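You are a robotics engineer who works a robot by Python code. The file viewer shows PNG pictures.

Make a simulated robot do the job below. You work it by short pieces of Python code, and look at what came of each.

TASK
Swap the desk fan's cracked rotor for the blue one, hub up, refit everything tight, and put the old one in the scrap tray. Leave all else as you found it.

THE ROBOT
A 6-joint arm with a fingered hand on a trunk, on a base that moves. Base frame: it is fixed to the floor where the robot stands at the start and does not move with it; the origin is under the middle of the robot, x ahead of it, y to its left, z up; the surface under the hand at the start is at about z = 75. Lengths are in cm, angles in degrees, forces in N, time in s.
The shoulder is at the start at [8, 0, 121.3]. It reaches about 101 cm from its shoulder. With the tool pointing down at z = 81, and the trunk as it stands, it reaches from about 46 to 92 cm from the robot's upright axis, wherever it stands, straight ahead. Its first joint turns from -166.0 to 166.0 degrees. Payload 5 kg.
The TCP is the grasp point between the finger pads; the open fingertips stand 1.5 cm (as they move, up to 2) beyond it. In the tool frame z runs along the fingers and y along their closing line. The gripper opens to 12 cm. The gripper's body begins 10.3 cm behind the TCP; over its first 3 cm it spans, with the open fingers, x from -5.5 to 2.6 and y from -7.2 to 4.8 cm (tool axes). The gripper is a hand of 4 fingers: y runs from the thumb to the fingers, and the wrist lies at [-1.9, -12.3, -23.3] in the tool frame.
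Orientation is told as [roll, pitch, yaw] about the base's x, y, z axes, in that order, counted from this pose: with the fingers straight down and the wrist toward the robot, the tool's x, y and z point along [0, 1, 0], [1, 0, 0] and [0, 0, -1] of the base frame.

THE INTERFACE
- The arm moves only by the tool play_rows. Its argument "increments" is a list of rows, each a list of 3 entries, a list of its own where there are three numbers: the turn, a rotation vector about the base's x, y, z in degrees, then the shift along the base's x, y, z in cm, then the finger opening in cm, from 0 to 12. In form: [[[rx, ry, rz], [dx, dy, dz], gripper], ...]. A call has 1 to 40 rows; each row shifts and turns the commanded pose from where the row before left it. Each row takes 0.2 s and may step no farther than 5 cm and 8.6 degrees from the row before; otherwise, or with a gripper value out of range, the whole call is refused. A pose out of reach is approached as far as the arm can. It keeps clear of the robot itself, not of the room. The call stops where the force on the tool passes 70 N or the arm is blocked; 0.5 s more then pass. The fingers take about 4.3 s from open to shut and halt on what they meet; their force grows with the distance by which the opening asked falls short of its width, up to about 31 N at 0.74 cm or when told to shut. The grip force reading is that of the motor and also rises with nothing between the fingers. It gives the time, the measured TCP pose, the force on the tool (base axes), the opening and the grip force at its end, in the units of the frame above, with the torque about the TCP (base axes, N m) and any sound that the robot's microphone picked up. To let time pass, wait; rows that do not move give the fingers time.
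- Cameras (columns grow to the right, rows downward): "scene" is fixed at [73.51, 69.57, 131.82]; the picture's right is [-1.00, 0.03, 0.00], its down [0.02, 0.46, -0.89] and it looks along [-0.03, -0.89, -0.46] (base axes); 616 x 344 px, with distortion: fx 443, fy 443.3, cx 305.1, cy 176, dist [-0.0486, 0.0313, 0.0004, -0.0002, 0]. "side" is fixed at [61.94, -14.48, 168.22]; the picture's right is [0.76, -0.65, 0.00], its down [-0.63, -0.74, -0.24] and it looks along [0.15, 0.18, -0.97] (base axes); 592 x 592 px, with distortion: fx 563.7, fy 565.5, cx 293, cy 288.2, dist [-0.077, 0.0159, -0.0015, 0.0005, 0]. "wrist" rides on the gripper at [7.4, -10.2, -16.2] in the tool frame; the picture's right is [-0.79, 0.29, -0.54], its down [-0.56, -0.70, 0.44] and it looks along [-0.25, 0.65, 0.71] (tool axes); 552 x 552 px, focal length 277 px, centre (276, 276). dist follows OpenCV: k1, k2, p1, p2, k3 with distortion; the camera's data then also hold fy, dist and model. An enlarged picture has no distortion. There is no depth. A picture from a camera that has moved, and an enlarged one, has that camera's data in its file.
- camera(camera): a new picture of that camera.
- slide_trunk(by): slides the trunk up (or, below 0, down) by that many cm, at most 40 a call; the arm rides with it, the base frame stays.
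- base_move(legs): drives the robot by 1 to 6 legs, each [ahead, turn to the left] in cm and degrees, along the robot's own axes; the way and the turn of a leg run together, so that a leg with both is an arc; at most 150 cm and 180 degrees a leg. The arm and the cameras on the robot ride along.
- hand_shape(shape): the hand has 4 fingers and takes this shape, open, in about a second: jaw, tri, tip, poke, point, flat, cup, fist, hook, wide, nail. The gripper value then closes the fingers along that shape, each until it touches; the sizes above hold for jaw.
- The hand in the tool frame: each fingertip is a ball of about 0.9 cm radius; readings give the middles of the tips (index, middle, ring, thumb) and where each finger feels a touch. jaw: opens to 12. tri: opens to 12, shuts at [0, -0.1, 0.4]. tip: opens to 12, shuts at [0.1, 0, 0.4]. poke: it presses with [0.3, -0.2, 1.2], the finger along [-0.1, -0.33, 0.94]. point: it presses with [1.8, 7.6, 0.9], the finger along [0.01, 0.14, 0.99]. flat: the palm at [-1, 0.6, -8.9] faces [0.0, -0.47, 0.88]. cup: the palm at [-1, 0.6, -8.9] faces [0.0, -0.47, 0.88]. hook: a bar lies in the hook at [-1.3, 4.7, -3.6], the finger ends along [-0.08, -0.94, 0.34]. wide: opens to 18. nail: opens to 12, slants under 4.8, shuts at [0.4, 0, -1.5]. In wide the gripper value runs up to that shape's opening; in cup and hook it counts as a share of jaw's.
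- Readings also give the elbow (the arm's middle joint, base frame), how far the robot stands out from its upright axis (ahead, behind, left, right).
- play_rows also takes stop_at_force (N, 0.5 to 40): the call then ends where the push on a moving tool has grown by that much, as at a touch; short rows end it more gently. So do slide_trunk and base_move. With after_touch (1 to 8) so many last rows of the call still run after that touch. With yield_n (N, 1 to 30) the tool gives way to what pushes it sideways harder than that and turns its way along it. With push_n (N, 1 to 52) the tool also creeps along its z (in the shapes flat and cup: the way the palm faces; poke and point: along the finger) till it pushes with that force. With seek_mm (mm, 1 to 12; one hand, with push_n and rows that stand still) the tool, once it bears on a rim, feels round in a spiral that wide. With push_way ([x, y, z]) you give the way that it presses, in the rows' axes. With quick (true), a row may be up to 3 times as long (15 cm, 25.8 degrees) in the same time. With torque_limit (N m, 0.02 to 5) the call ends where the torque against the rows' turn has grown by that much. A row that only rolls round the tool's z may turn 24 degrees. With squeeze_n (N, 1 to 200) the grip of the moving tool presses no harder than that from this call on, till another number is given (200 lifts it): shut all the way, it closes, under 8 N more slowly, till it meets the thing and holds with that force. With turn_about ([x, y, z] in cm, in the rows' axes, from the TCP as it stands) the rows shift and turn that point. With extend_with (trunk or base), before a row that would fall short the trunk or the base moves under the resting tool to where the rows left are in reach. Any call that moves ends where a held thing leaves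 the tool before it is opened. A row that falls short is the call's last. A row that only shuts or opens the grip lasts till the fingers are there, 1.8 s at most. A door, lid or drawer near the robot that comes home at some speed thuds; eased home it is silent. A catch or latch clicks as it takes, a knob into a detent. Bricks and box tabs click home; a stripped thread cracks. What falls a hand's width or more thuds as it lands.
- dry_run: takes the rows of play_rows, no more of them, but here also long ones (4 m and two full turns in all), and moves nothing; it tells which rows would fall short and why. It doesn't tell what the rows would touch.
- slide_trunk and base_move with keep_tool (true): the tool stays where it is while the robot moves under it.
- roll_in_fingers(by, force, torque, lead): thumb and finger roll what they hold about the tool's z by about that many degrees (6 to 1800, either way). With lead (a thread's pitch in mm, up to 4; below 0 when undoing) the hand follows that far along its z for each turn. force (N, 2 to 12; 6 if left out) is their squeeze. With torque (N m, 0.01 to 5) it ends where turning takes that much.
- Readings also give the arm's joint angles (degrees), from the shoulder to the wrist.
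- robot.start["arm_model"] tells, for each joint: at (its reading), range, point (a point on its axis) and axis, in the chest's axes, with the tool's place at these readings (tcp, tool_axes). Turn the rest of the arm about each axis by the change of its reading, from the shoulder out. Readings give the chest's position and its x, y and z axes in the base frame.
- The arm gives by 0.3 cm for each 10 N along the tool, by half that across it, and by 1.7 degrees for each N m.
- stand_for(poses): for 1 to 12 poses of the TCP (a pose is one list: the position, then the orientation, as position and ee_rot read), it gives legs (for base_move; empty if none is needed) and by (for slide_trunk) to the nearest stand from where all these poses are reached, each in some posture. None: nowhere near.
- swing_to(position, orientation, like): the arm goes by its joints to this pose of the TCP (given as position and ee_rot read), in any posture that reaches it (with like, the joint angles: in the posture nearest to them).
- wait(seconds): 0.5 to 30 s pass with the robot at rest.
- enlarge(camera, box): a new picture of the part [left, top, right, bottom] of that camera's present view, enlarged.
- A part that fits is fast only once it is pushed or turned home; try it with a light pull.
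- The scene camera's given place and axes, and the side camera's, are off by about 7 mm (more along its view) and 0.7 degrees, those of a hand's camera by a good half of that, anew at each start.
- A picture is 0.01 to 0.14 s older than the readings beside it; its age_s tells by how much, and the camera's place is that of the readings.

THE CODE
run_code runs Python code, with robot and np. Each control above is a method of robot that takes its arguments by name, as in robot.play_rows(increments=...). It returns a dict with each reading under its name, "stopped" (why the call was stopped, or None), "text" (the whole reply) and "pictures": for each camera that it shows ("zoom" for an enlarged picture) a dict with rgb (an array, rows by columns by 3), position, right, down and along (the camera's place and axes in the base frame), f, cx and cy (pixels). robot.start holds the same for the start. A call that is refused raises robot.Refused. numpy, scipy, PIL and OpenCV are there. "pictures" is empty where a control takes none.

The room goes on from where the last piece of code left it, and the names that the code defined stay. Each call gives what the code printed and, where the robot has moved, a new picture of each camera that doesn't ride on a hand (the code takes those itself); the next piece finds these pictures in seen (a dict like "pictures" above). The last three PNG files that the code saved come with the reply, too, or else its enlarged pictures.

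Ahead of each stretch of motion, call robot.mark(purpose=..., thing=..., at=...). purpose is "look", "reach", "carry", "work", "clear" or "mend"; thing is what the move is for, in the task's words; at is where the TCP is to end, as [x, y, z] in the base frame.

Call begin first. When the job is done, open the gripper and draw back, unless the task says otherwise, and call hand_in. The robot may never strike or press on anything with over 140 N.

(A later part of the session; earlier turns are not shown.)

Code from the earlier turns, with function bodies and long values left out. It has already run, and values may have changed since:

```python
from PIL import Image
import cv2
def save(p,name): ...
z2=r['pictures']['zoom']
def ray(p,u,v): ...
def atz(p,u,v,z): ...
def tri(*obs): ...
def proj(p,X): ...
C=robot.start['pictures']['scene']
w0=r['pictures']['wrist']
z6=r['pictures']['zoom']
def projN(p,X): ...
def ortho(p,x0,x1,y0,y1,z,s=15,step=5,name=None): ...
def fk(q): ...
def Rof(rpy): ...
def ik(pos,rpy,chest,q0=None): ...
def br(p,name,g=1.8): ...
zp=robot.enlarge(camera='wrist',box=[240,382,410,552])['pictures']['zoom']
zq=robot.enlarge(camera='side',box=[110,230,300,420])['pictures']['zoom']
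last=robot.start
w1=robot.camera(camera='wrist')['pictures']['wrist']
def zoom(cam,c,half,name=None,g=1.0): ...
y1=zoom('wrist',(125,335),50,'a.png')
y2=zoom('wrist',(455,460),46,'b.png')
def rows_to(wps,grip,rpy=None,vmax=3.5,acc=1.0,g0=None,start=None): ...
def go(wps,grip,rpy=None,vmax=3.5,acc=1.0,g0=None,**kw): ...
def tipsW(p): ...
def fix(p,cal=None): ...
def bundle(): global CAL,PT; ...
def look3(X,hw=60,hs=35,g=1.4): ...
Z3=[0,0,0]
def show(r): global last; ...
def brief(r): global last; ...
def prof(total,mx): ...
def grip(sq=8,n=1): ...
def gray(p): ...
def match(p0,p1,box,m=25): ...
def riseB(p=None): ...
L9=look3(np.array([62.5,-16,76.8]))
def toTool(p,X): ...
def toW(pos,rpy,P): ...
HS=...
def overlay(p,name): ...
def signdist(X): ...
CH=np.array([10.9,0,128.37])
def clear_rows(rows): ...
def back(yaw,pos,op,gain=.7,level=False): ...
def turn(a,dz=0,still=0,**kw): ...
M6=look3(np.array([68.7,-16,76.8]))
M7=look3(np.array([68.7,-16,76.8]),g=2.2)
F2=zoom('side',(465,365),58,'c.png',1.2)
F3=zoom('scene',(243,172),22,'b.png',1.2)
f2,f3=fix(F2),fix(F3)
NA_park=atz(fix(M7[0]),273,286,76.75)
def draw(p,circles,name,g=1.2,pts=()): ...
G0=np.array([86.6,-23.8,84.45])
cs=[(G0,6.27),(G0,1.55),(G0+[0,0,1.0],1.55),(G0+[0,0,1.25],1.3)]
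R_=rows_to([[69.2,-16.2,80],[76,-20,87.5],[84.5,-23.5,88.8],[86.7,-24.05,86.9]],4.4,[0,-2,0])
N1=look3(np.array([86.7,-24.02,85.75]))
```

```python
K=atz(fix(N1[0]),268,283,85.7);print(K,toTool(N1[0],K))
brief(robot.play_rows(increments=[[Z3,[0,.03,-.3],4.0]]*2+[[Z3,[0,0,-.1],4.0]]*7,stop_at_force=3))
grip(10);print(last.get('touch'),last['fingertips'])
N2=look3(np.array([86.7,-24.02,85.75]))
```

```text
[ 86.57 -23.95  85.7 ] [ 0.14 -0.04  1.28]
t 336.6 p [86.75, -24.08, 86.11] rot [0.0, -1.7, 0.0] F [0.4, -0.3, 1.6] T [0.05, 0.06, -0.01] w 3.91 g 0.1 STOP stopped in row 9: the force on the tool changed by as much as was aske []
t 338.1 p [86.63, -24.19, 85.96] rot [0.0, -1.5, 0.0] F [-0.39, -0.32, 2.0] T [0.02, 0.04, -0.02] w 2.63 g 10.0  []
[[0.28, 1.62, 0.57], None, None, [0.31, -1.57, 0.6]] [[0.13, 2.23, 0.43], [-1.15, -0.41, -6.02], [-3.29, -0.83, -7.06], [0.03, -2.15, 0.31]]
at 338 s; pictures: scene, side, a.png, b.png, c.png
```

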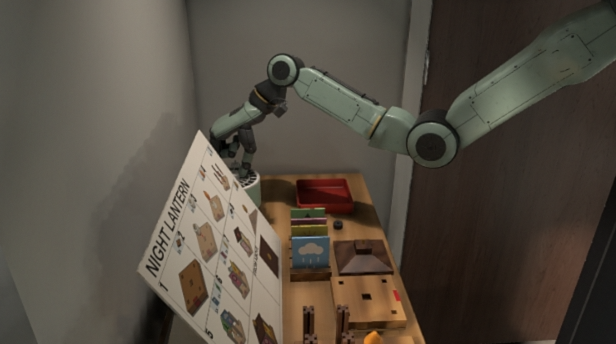

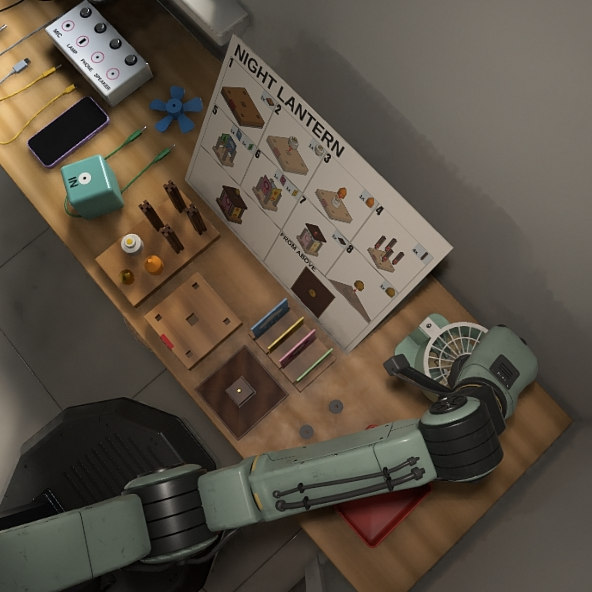

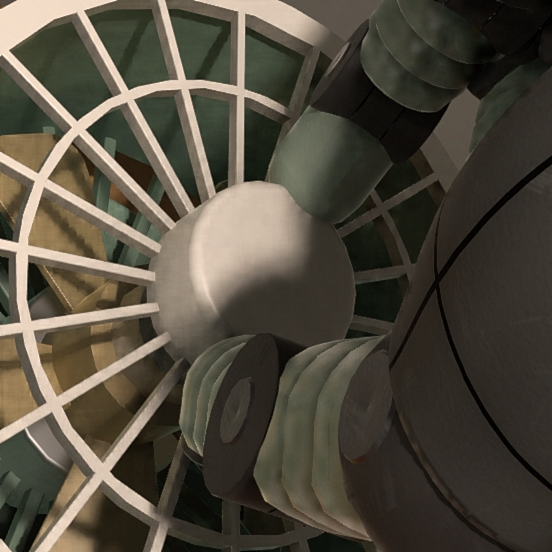

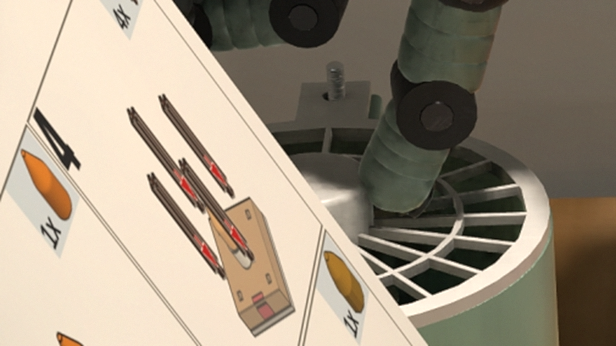

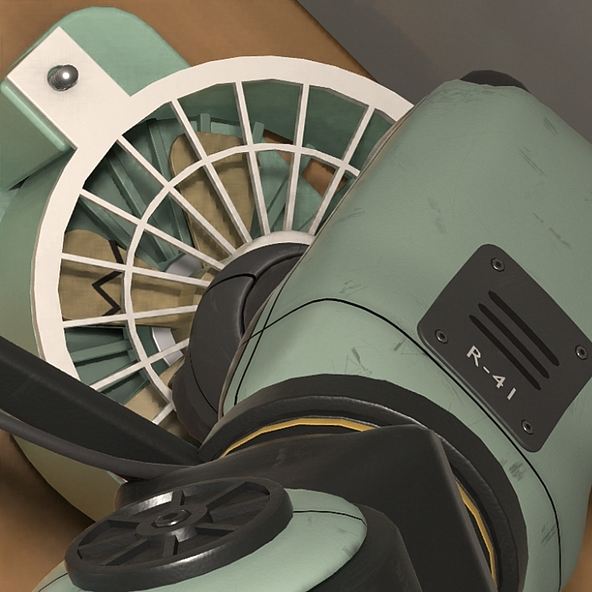

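```python
GUARD_GRIP=np.array(last['position'])
robot.mark(purpose='carry',thing='guard of the desk fan',at=[61,9.5,79.4])
brief(robot.play_rows(increments=[[Z3,[0,0,.15],0]]*4+[[Z3,[0,0,.3],0]]*4+[[Z3,[0,0,.5],0]]*2,stop_at_force=7))
print(last.get('touch'))
N3=look3(np.array([86.7,-24.02,87.5]),hw=130,hs=45)
```

```text
t 340.6 p [86.81, -24.0, 88.68] rot [-0.2, -1.7, 0.1] F [0.1, 0.3, -0.8] T [0.04, -0.03, -0.01] w 2.43 g 9.7  []
[[0.26, 1.6, 0.52], None, None, [0.19, -1.39, 0.4]]
at 341 s; pictures: scene, side, a.png, b.png, c.png
```

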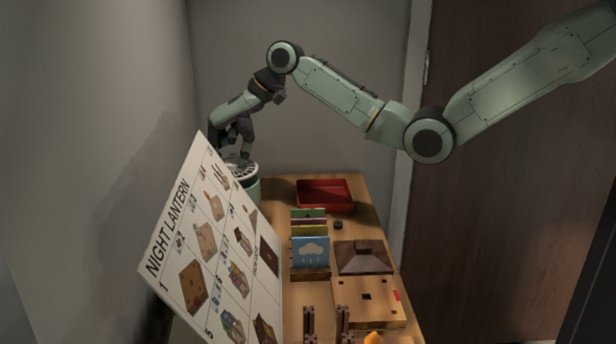

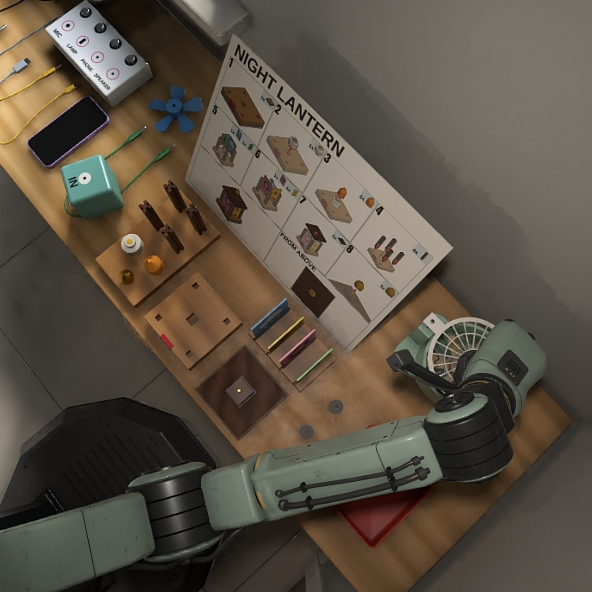

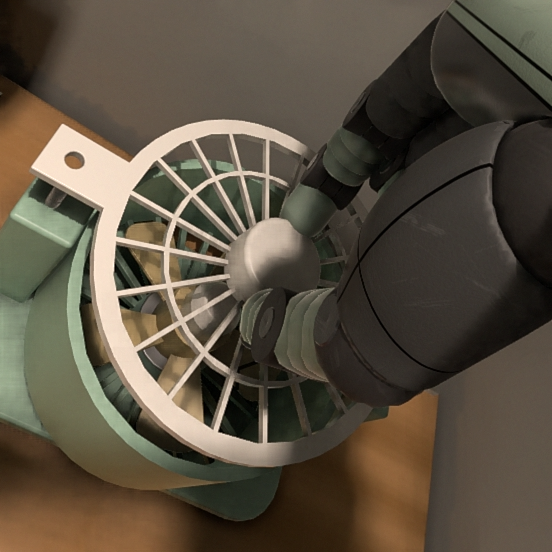

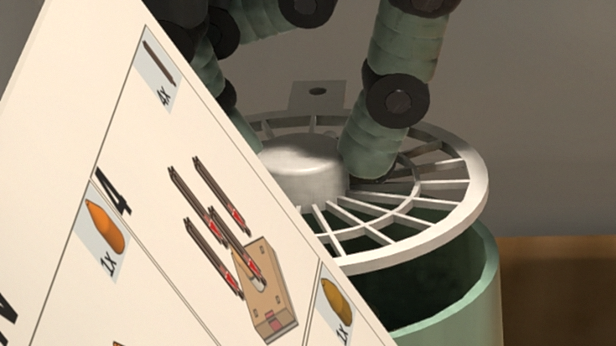

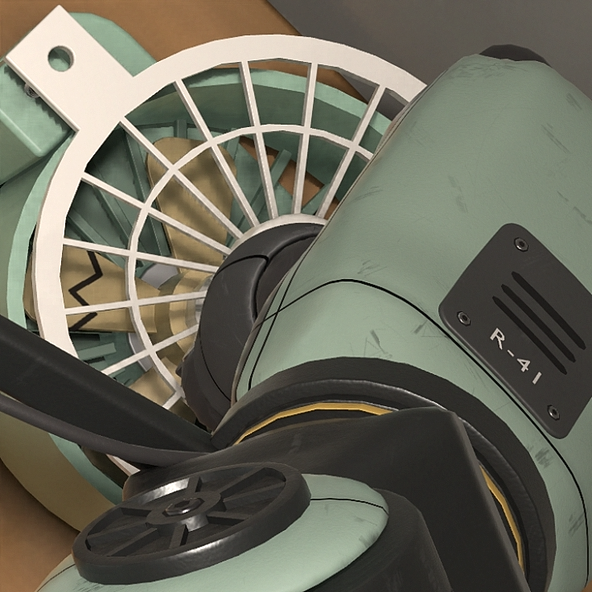

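```python
print('card top',tri((fix(zq),551,213),(fix(zp),498,97)),'roof top',tri((fix(zq),404,495),(fix(zp),487,487)))
print('board corner',tri((fix(zq),78,237),(fix(w0),241,515)), 'flame',tri((fix(zq),127,98),(fix(w1),190,535)))
t=np.linspace(0,2*np.pi,24,endpoint=False)
GP=np.r_[np.c_[6.3*np.cos(t),6.3*np.sin(t),0*t-1.9],[[-1.3,8.9,-1.9],[.7,8.9,-1.9],[1.3,-8.9,-1.9],[-.7,-8.9,-1.9]]]
R_=rows_to([[76,-22,88.7],[66,-10,88],[61.2,5,85.5],[60.8,9.5,82.5],[60.8,9.5,80.6]],0,vmax=3,acc=.8)
p=np.array(last['position'])
for rv,d,g in R_:
    p=p+d;print(p,signdist(GP+p).min().round(1))
print(robot.dry_run(increments=R_)['text'])
```

```text
card top (array([73.02,  0.98, 84.6 ]), [0.03007310940493795, 0.030073109404931537]) roof top (array([58.62, -4.35, 79.94]), [0.030083160205972757, 0.0300831602059675])
board corner (array([53.97, 18.08, 76.63]), [0.019031445575866522, 0.01903144557587925]) flame (array([61.09, 21.61, 78.92]), [0.36336069012211786, 0.3633606901221222])
[ 86.03 -23.99  88.68] 4.7
[ 84.46 -23.9   88.69] 4.3
[ 82.12 -23.61  88.7 ] 3.9
[ 79.25 -23.    88.7 ] 4.0
[ 76.43 -22.15  88.7 ] 5.3
[ 73.84 -20.79  88.67] 6.6
[ 71.68 -18.8   88.58] 6.5
[ 69.84 -16.51  88.45] 6.6
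[ 68.21 -14.07  88.3 ] 7.1
[ 66.77 -11.51  88.12] 7.9
[65.47 -8.88 87.9 ] 8.8
[64.32 -6.19 87.63] 9.6
[63.3  -3.45 87.28] 10.3
[62.42 -0.68 86.84] 10.8
[61.7   2.12 86.27] 11.1
[61.21  4.92 85.52] 11.1
[60.94  7.64 84.44] 10.7
[60.81  9.4  82.94] 10.1
[60.8   9.5  81.38] 9.4
[60.8  9.5 80.6] 9.0
every row is in reach
fingertips at the last pose, as now bent (base frame): [[62.9, 9.6, 80.3], [60.2, 8.4, 87.6], [59.9, 6.2, 88.5], [58.5, 9.5, 80.3]]
at 341 s; pictures: scene, side
```

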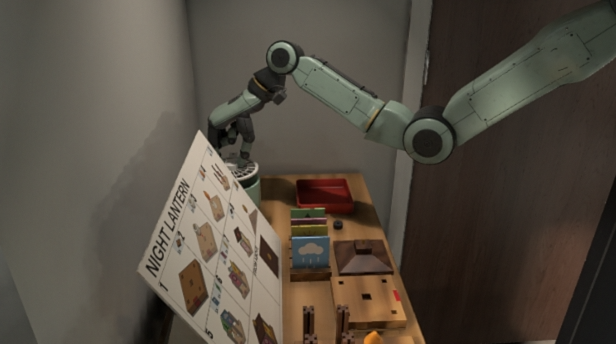

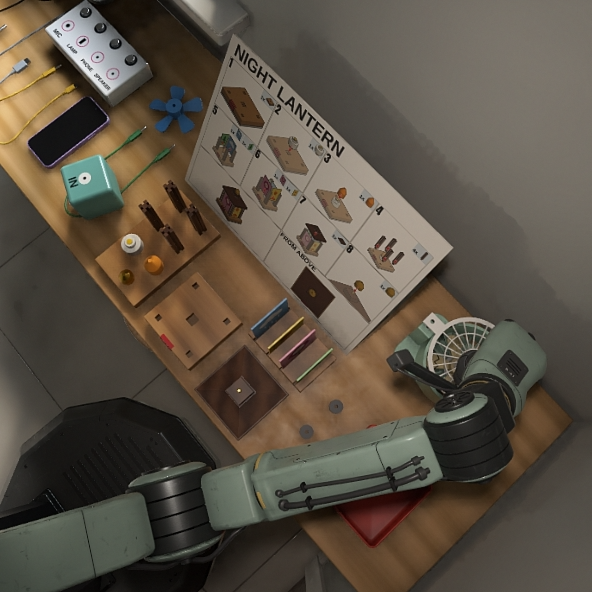

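```python
R_=rows_to([[76,-21.5,89.2],[66,-9,89],[61.5,4,88.6],[60.8,8.3,86.6],[60.7,9.4,83],[60.7,9.4,80.6]],0,vmax=3,acc=.8)
dr=robot.dry_run(increments=R_)['text'];print(dr)
if dr.startswith('every row'):
    brief(robot.play_rows(increments=R_));print(last.get('touch'),last['chest position'],last['joint angles'])
    N4=look3(np.array([60.7,9.4,79]),hw=140,hs=70)
```

```text
every row is in reach
fingertips at the last pose, as now bent (base frame): [[62.9, 9.5, 80.3], [60.1, 8.3, 87.6], [59.8, 6.1, 88.5], [58.4, 9.4, 80.3]]
t 345.2 p [60.61, 9.36, 80.84] rot [-0.2, -1.6, 0.1] F [-0.2, 0.3, -0.3] T [0.0, -0.02, 0.0] w 2.39 g 10.0  []
[[0.32, 1.61, 0.58], None, None, [0.26, -1.38, 0.45]] [10.93, -0.0, 128.46] [-14.4, -6.0, 0.0, 130.7, -9.0, -87.1, 11.7]
at 345 s; pictures: scene, side, a.png, b.png, c.png
```

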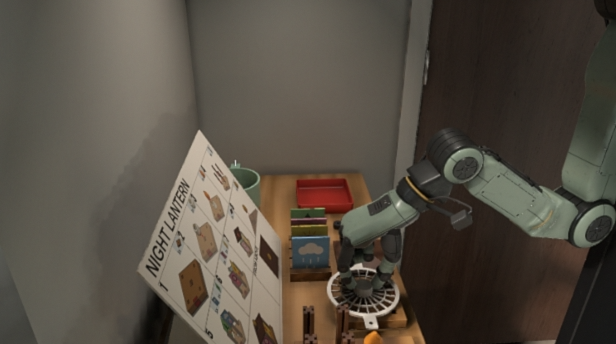

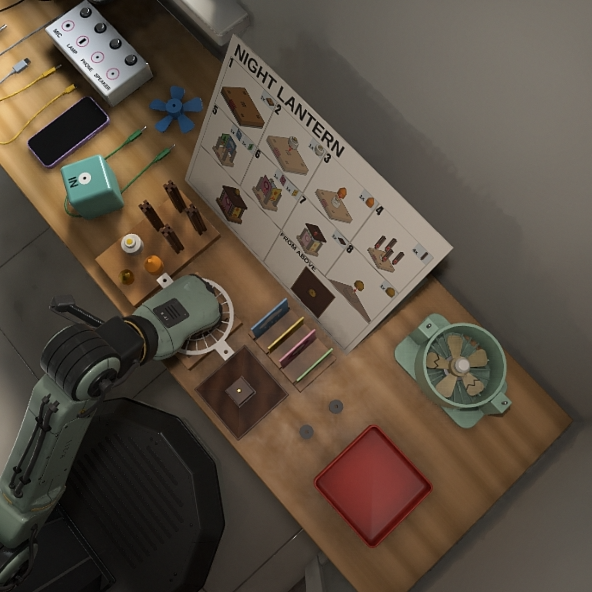

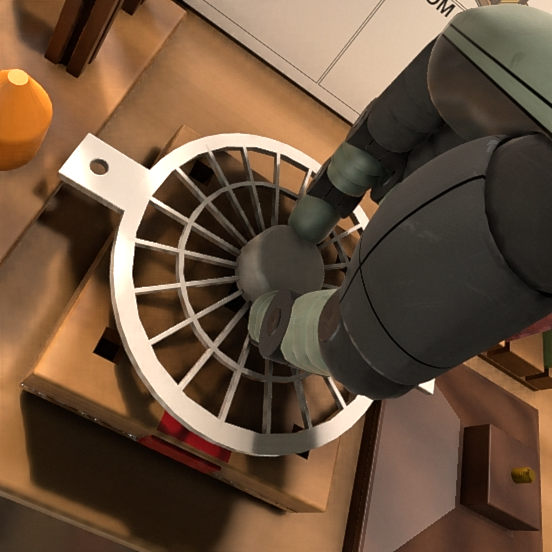

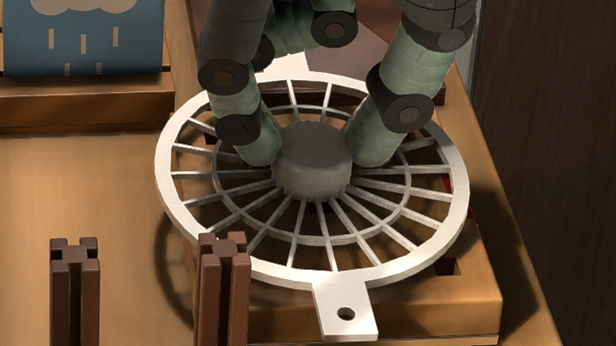

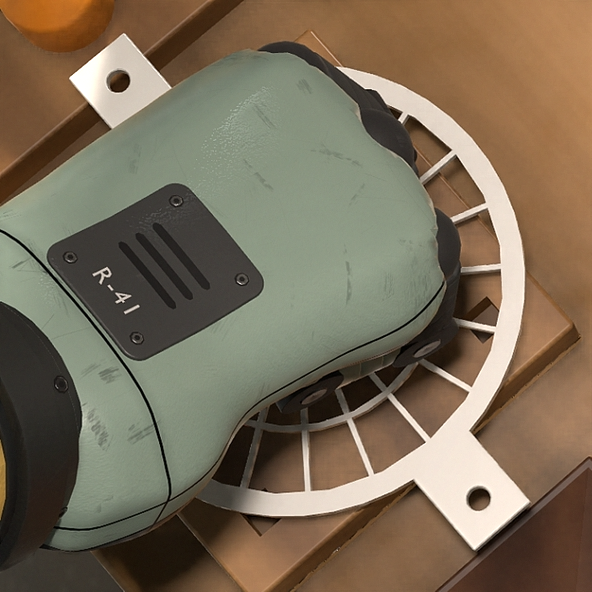

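```python
brief(robot.play_rows(increments=[[Z3,[0,0,-.25],0]]*3+[[Z3,[0,0,-.1],0]]*10,stop_at_force=3))
GUARD_PARK=np.array(last['position'])
robot.mark(purpose='clear',thing='guard of the desk fan',at=[60.7,9.4,83])
brief(robot.play_rows(increments=[[Z3,Z3,4.0]]))
N5=look3(np.array([60.7,9.4,79]),hw=140,hs=70)
F4=zoom('side',(463,366),30,'b.png',1.3)
F5=zoom('side',(465,365),58,'a.png',1.3)
```

```text
t 347.4 p [60.61, 9.28, 79.6] rot [-0.2, -1.6, 0.0] F [-0.8, 0.8, 0.9] T [-0.02, 0.04, 0.04] w 2.39 g 9.1 STOP stopped in row 9: the force on the tool changed by as much as was aske []
t 349.1 p [60.58, 9.28, 79.63] rot [-0.2, -1.6, 0.1] F [0.01, -0.04, 0.66] T [-0.01, 0.0, -0.03] w 3.92 g 0.0  []
at 349 s; pictures: scene, side, c.png, b.png, a.png
```

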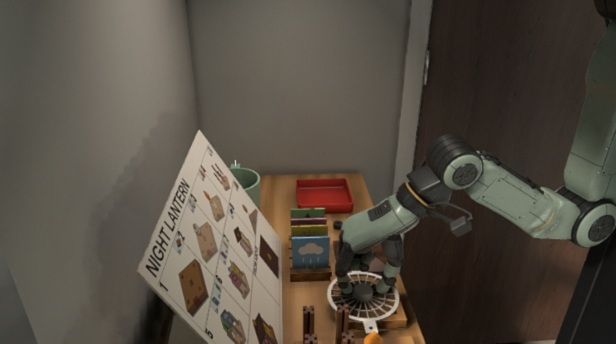

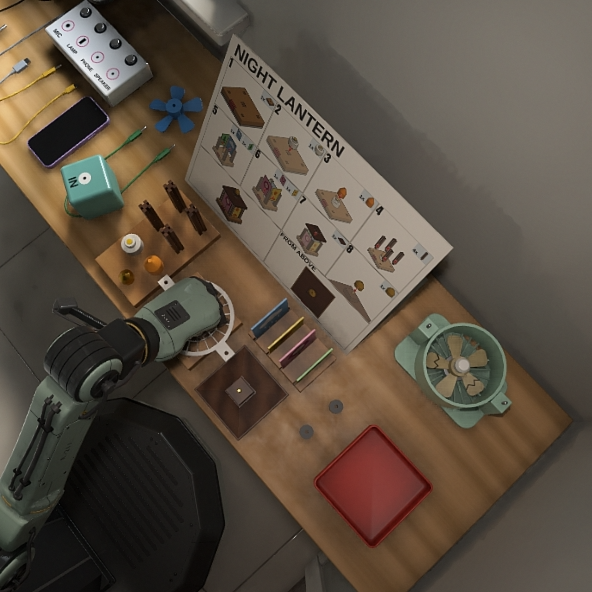

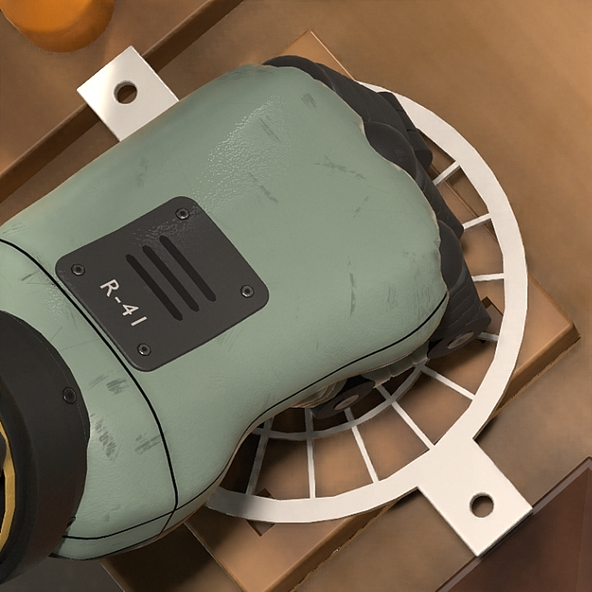

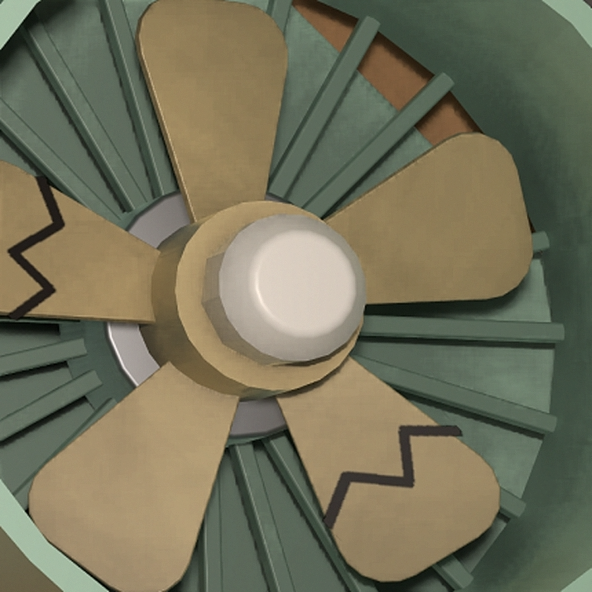

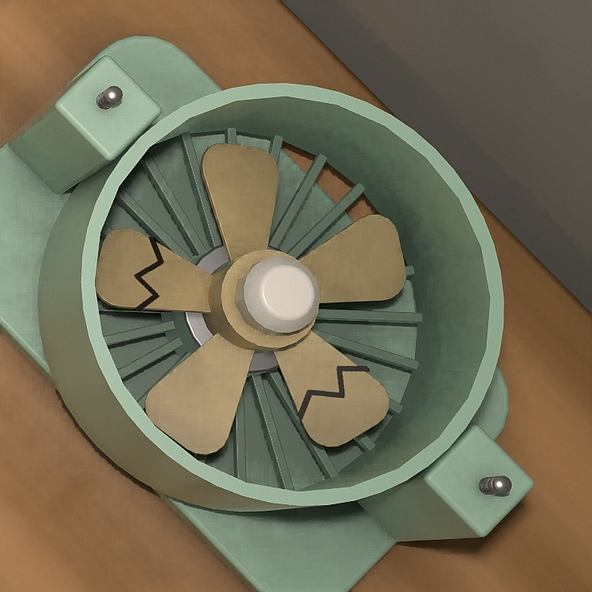

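```python
f4,f5=fix(F4),fix(F5)
sA=atz(f5,115,94,85.45);sB=atz(f5,503,484,85.45);AX=(sA+sB)/2;print(sA,sB,AX)
def zon(p,u,v,ax):
    o,d=ray(p,u,v);s=(np.array(ax[:2])-o[:2])@d[:2]/(d[:2]@d[:2]);X=o+s*d;return X
for n,(u,v) in dict(hubtop=(272,298),prismtop=(293,288),captop=(305,282),prismbot=(275,297),hubbot=(246,310),motor=(232,313)).items(): print(n,zon(f4,u,v,AX))
print('rim',zon(f5,293,294,AX))
a=np.r_[AX[:2],0]
cs=[(a+[0,0,84.1],6.2),(a+[0,0,84.1],5.75),(a+[0,0,81.2],1.5),(a+[0,0,82.2],1.1),(a+[0,0,82.8],.75),(a+[0,0,79.5],4.7)]
draw(F4,cs,'a.png');draw(F5,cs,'b.png')
H1=zoom('scene',proj(fix(C),[60.7,9.4,84]),60,'c.png',1.5);print(last['fingertips'])
fb=[(fix(z2),fix(z6),fix(y1))]
print('blue blade root hi',tri((fix(z6),291,322),(fix(y1),312,244)),tri((fix(z6),339,292),(fix(y1),366,205)), tri((fix(z6),233,288),(fix(y1),253,214)))
```

```text
[ 86.44 -16.21  85.45] [ 86.97 -31.81  85.45] [ 86.7  -24.01  85.45]
hubtop [ 86.68 -24.07  81.8 ]
prismtop [ 86.7  -24.03  83.  ]
captop [ 86.71 -24.    83.68]
prismbot [ 86.68 -24.07  81.97]
hubbot [ 86.66 -24.11  80.28]
motor [ 86.67 -24.09  79.51]
rim [ 86.66 -24.11  84.04]
[[-0.03, 2.99, 0.46], [-1.21, -0.55, -5.59], [-3.38, -0.77, -6.56], [-0.05, -3.04, 0.35]]
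blue blade root hi (array([80.74, 41.97, 75.67]), [0.04279088659927048, 0.04279088659926005]) (array([82.46, 41.42, 75.7 ]), [0.03821826479868762, 0.038218264798692385]) (array([80.72, 43.74, 75.55]), [0.052689927531960584, 0.0526899275319566])
at 349 s; pictures: a.png, b.png, c.png
```

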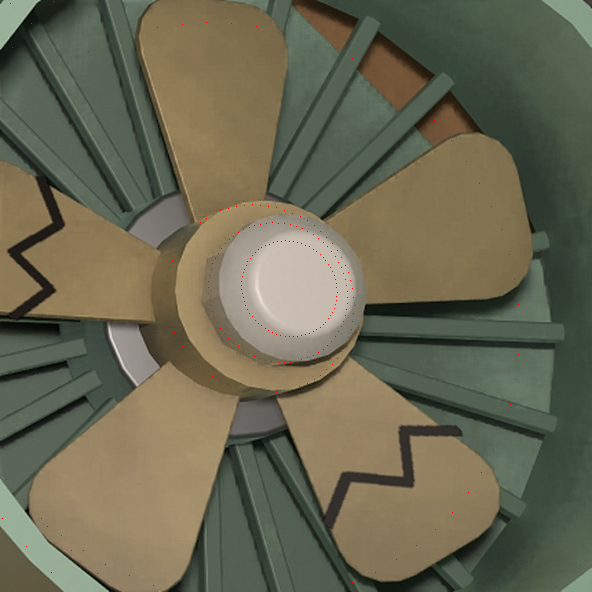

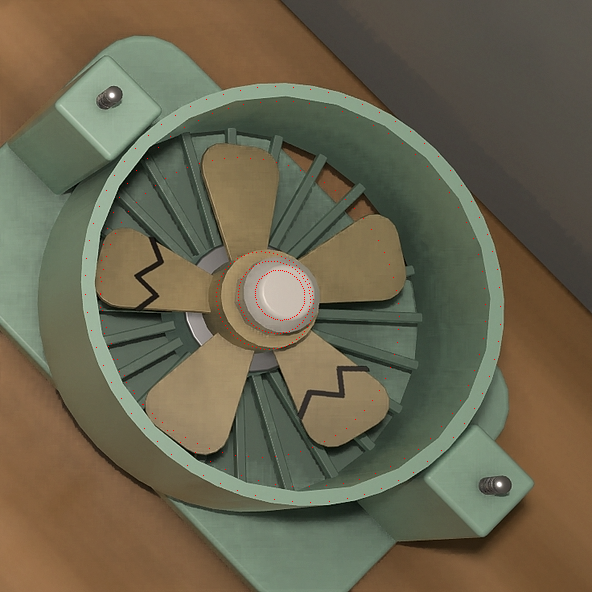

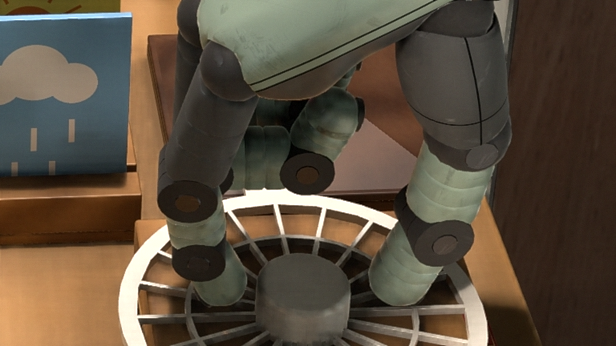

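```python
def aty(p,u,v,y):
    o,d=ray(p,u,v);return o+d*(y-o[1])/d[1]
h1=fix(H1)
for n,(u,v,x) in dict(pip=(187,203,1.7),dip=(198,264,1.2),tip=(221,281,0),tip_t=(398,277,0),ip=(445,244,1.2),mdip=(307,174,-.2)).items(): print(n,toTool(H1,aty(h1,u,v,9.28+x)))
for yaw in (-60,-55,-50,-45,-40,40,50,55):
    X=toW([86.7,-24,83],[0,0,yaw],HS[:,:3]);d=signdist(X)-HS[:,3]
    q,e,el=ik(np.array([86.7,-24,83]),[0,0,yaw],CH,[20,40,0,70,10,-80,-20])
    print(yaw,d.min().round(2),d.argmin(),(X[:,1]-HS[:,3]).min().round(1),q.round(0),round(e,2))
robot.mark(purpose='reach',thing="spinner cap of the fan's rotor",at=[86.7,-24.0,83.0])
R_=rows_to([[60.8,9.2,83],[63.5,3,88.3],[72,-12,89],[83,-22.5,88.3],[86.7,-24.0,85.6]],3.4,[0,-1,-25]);print(clear_rows(R_))
brief(robot.play_rows(increments=R_))
O1=look3(np.array([86.7,-24.0,83]),hw=50)
```

```text
pip [ 1.68  4.49 -4.39]
dip [ 1.19  3.85 -1.42]
tip [-0.    2.8   0.36]
tip_t [ 0.01 -3.3   0.14]
ip [ 1.2  -4.37 -2.32]
mdip [-0.21  0.22 -4.09]
-60 -0.69 21 -30.9 [ 13.  38.   0.  71. -26. -83.  44.] 0.0
-55 0.34 21 -31.1 [ 14.  37.   0.  73. -23. -81.  38.] 0.0
-50 1.38 21 -31.2 [ 15.  37.   0.  74. -20. -80.  33.] 0.0
-45 2.41 21 -31.3 [ 16.  36.   0.  75. -17. -78.  27.] 0.0
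-40 3.43 21 -31.3 [ 17.  35.   0.  76. -14. -77.  22.] 0.0
40 8.69 4 -38.9 [ 29.  51.   0.  46.  34. -84. -69.] 0.0
50 8.23 4 -40.1 [ 29.  58.   0.  33.  36. -84. -81.] 0.0
55 8.04 4 -40.7 [ 29.  64.   0.  20.  37. -82. -89.] 0.0
[11.38 12.19 12.94 13.1  12.52 11.4  10.19  8.86  7.39  6.09  5.87  6.9
  8.54  9.5   9.65  8.8   7.8 ]
t 353.0 p [86.67, -24.11, 85.69] rot [0.4, -0.9, -25.1] F [0.3, -0.4, -0.2] T [0.01, 0.03, 0.01] w 3.28 g 0.0  []
at 353 s; pictures: scene, side, a.png, b.png, c.png
```

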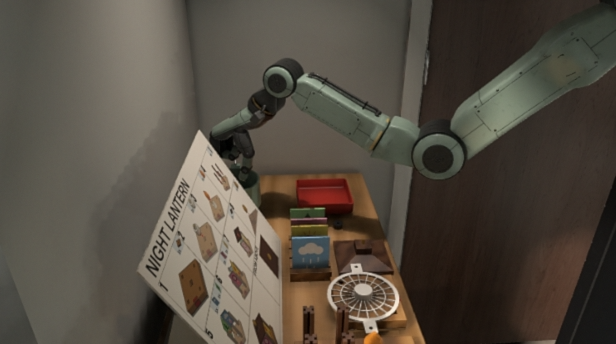

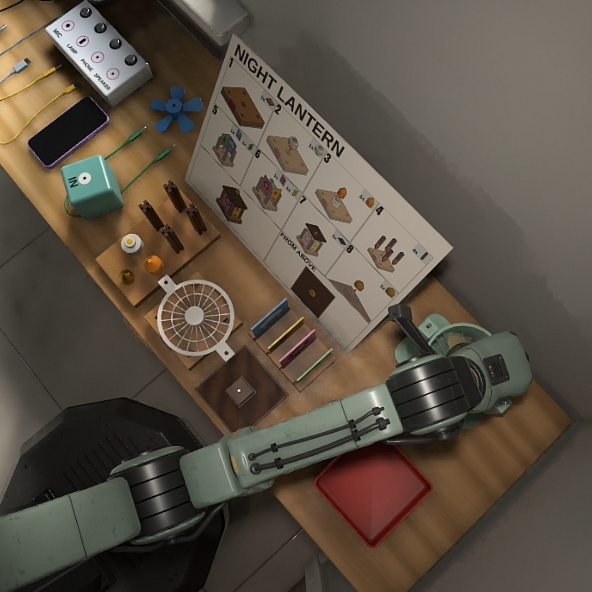

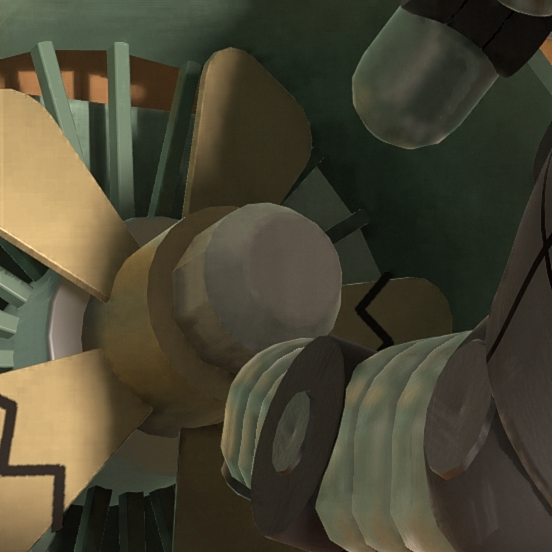

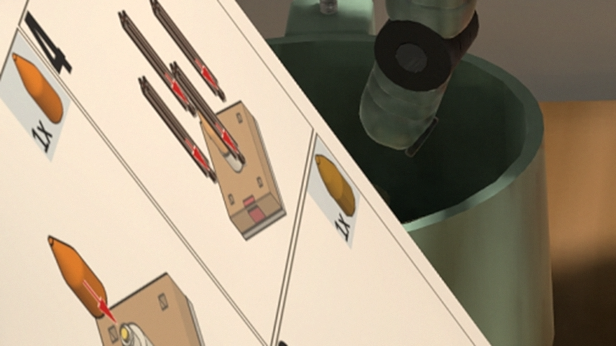

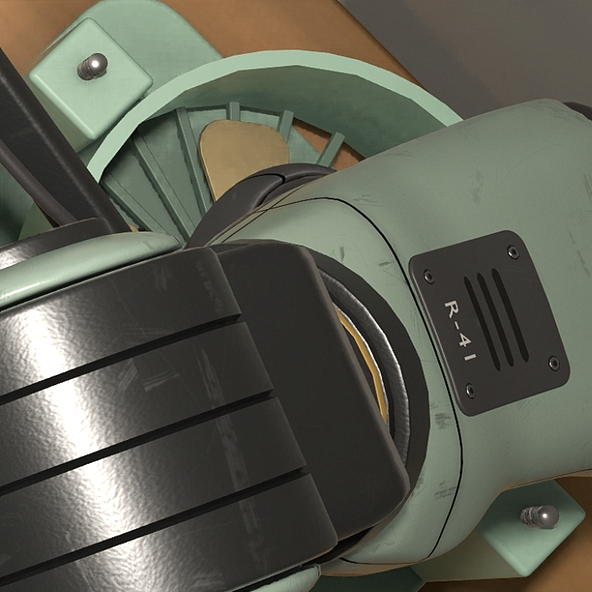

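```python
print(tri((fix(O1[0]),293,262),(f4,305,282)),tri((fix(O1[0]),230,301),(f4,272,298)))
brief(robot.play_rows(increments=rows_to([[86.7,-24.02,83.05]],3.4,[0,0,-25],vmax=1.2,acc=.6),stop_at_force=6))
robot.mark(purpose='work',thing="spinner cap of the fan's rotor",at=[86.7,-24.0,83.1])
grip(10);print(last.get('touch'))
O2=look3(np.array([86.7,-24.0,83]),hw=50);br(O2[0],'d.png',1.6)
brief(robot.play_rows(increments=[[[0,0,3],Z3,0]]*8+[[Z3,Z3,0]]*2,torque_limit=.12));print(last.get('touch'))
O3=look3(np.array([86.7,-24.0,83]),hw=50);br(O2[0],'d.png',1.6);br(O3[0],'e.png',1.6)
```

```text
(array([ 86.78, -24.04,  83.41]), [0.008650310220628194, 0.008650310220654184]) (array([ 86.81, -24.13,  81.26]), [0.026230243970579936, 0.02623024397054533])
t 355.3 p [86.73, -23.78, 83.26] rot [-0.4, -0.2, -25.2] F [0.8, -0.2, 0.5] T [0.01, 0.01, 0.01] w 3.28 g 0.0  []
t 356.8 p [86.76, -23.78, 83.13] rot [-0.4, -0.1, -25.2] F [0.38, 0.25, 0.19] T [-0.01, 0.05, 0.0] w 1.65 g 9.5  []
[[0.13, 1.06, 0.27], None, None, [0.0, -1.16, 0.19]]
t 358.7 p [86.89, -23.97, 83.11] rot [-0.5, -0.3, -11.9] F [-0.5, -0.1, 0.5] T [0.0, -0.03, -0.11] w 1.75 g 10.2 STOP stopped in row 5: the torque grew by the amount asked; the commanded p []
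[[0.23, 1.09, 0.42], None, None, [0.12, -1.24, 0.28]]
at 359 s; pictures: scene, side, c.png, d.png, e.png
```

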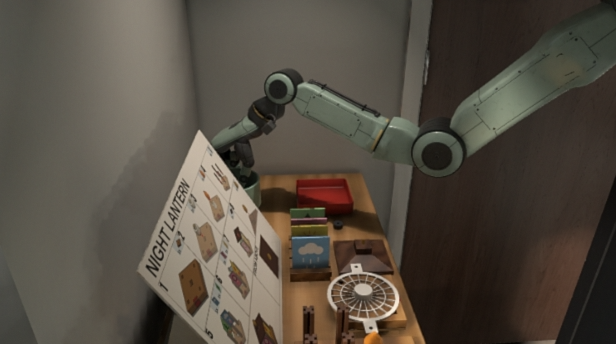

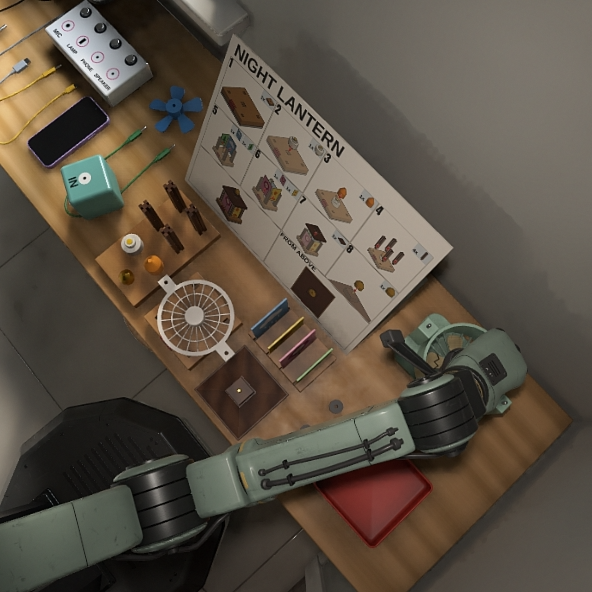

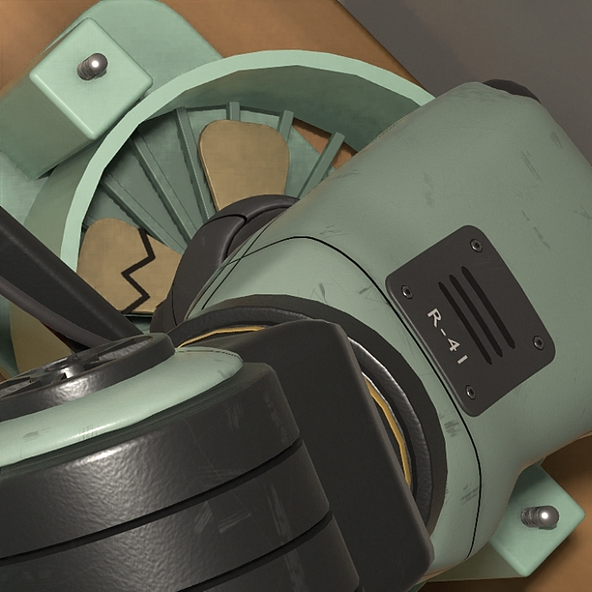

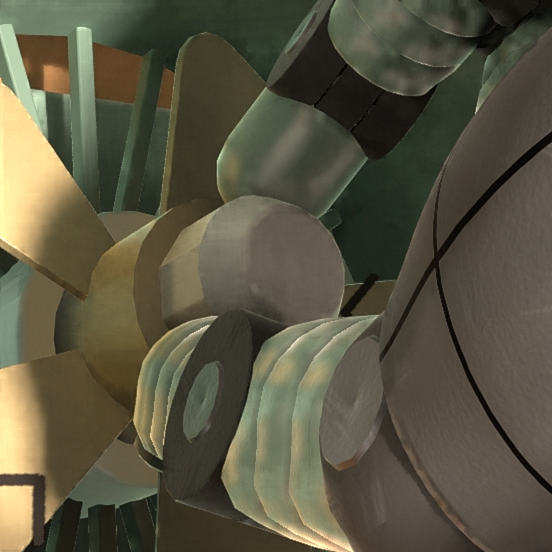

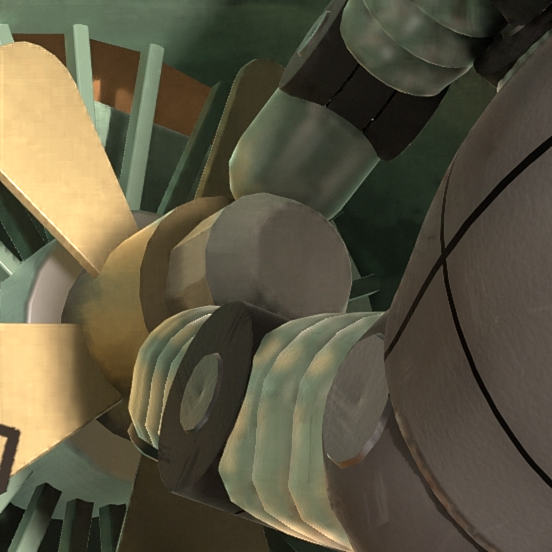

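```python
brief(robot.play_rows(increments=[[[0,0,-6],Z3,0]]*2+[[[0,0,-3],Z3,0]]*7+[[Z3,Z3,0]]*2,torque_limit=.24));print(last.get('touch'))
O4=look3(np.array([86.7,-24.0,83]),hw=50,g=1.6)
```

```text
t 361.4 p [86.95, -23.72, 83.03] rot [-0.1, -0.4, -44.7] F [2.5, 2.36, 0.2] T [-0.02, -0.01, 0.09] w 1.51 g 10.2  []
[[0.01, 0.97, 0.43], None, None, [-0.13, -1.07, 0.11]]
at 361 s; pictures: scene, side, a.png, b.png, c.png
```

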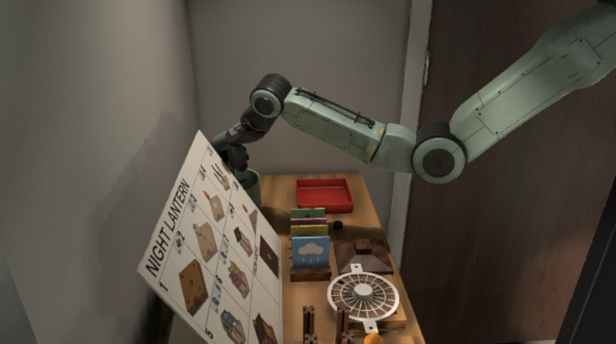

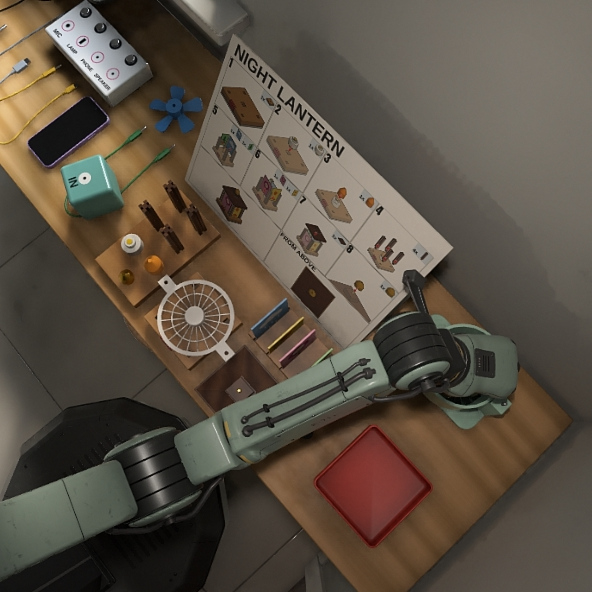

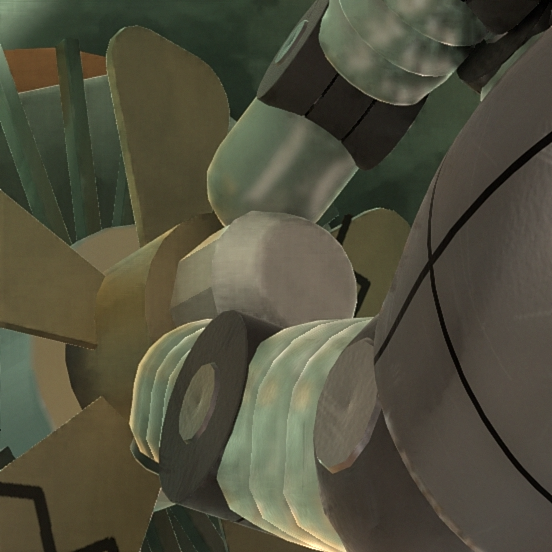

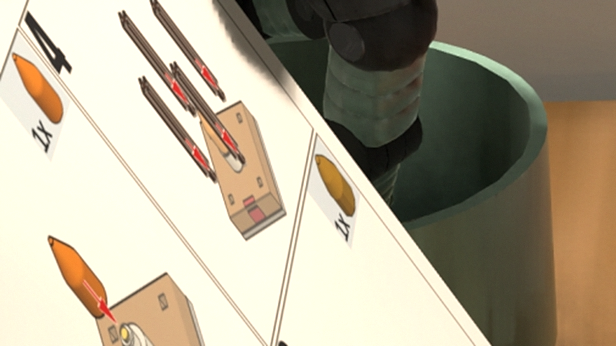

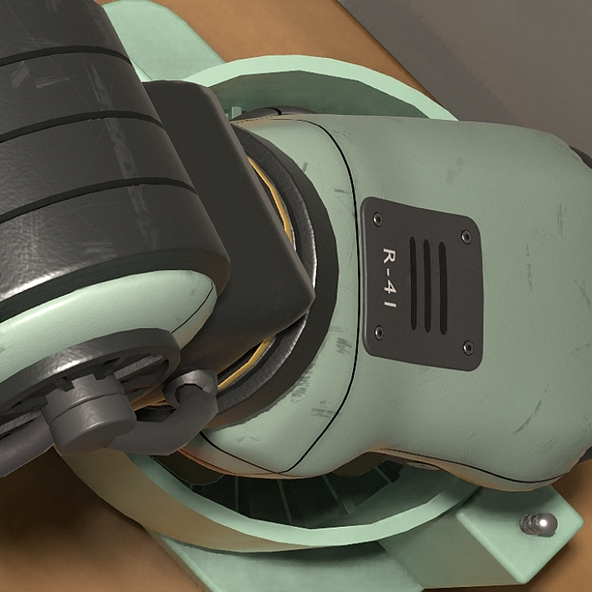

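```python
def enh(im,lo=2,hi=99):
    g=cv2.cvtColor(im,cv2.COLOR_RGB2GRAY);g=cv2.GaussianBlur(g,(0,0),1.0)
    return cv2.createCLAHE(6,(3,3)).apply(g)
ims=[];ims2=[]
for p,(u,v) in [(O1[0],(270,274)),(O2[0],(272,270)),(O3[0],(279,269)),(O4[0],(285,285))]:
    q=fix(p);c=atz(q,u,v,82.75);print(c)
    ims.append(enh(ortho(q,c[0]-2.3,c[0]+2.3,c[1]-2.3,c[1]+2.3,82.75,s=80,step=500)[:360,:360]))
    ims2.append(enh(cv2.resize(p['rgb'][v-100:v+100,u-125:u+75],(360,360),interpolation=cv2.INTER_CUBIC)))
Image.fromarray(np.vstack([np.hstack(ims),np.hstack(ims2)])).save('a.png')
a=np.array([86.79,-24.07,0])
cs=[(a+[0,0,81.4],1.43),(a+[0,0,82.75],1.1),(a+[0,0,83.4],.6),(a+[0,0,81.7],1.1)]
draw(O1[0],cs,'b.png',1.8);draw(F4,cs,'c.png')
```

```text
[ 86.77 -24.02  82.75]
[ 86.84 -24.07  82.75]
[ 86.96 -24.15  82.75]
[ 86.55 -24.27  82.75]
at 361 s; pictures: a.png, b.png, c.png
```

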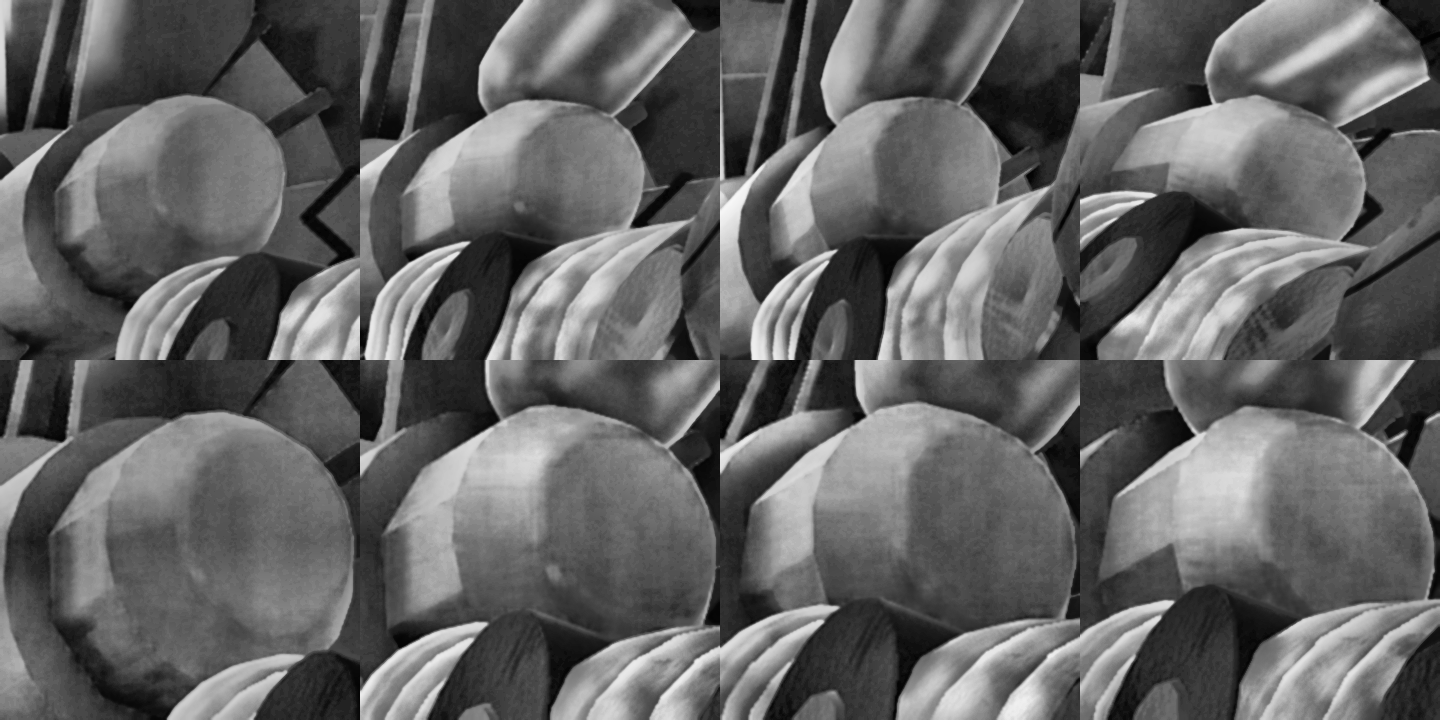

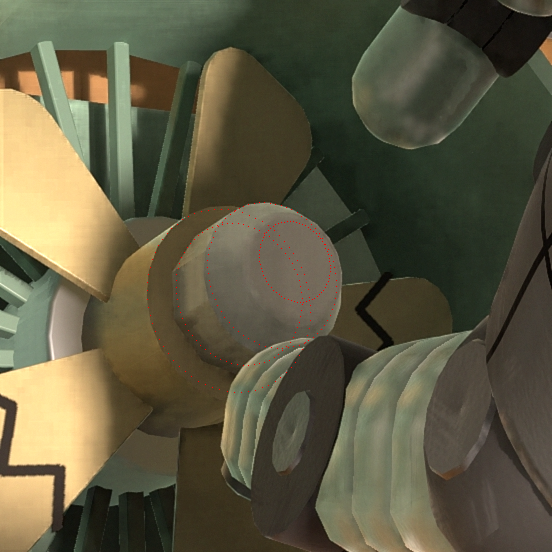

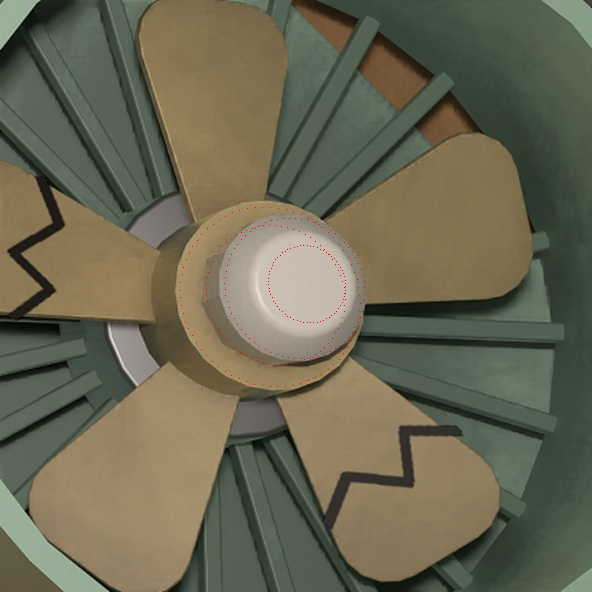

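```python
brief(robot.play_rows(increments=[[Z3,Z3,3.3]]))
d=np.array([86.7,-24.12,82.5])-last['position']
brief(robot.play_rows(increments=[[Z3,(d/2).tolist(),3.3]]*2))
grip(16);print(last.get('touch'),last['fingertips'])
O5=look3(np.array([86.7,-24.1,82.6]),hw=50,g=1.6)
brief(robot.play_rows(increments=[[[0,0,3],Z3,0]]*12+[[Z3,Z3,0]]*2,torque_limit=.2));print(last.get('touch'),last['fingertips'])
O6=look3(np.array([86.7,-24.1,82.6]),hw=50,g=1.6);br(O5[0],'d.png',1.6);br(O6[0],'e.png',1.6)
```

```text
t 363.1 p [86.77, -23.86, 83.15] rot [-0.2, -0.3, -44.8] F [1.16, 0.79, -0.59] T [-0.01, -0.04, 0.0] w 3.11 g 0.0  []
t 363.8 p [86.61, -24.11, 82.5] rot [-0.2, -0.3, -44.8] F [-0.6, -0.4, -0.2] T [0.0, 0.01, -0.03] w 3.1 g 0.0  []
t 365.8 p [86.7, -23.9, 82.34] rot [-0.1, -0.4, -44.7] F [0.21, 0.09, 0.4] T [0.01, 0.03, 0.01] w 2.28 g 16.0  []
[[-0.03, 1.4, 0.53], None, None, [-0.13, -1.67, 0.6]] [[0.25, 2.04, 0.47], [-1.12, -0.31, -6.89], [-3.35, -0.62, -7.64], [-0.04, -2.17, 0.26]]
t 368.7 p [86.74, -24.16, 82.41] rot [-0.6, -0.3, -8.7] F [1.57, 2.48, 0.93] T [0.01, 0.01, -0.03] w 2.29 g 15.4  []
[[0.03, 1.43, 0.56], None, None, [0.11, -1.59, 0.59]] [[0.15, 2.13, 0.41], [-1.05, -0.32, -6.94], [-3.33, -0.56, -7.78], [0.24, -2.2, 0.26]]
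at 369 s; pictures: scene, side, c.png, d.png, e.png
```

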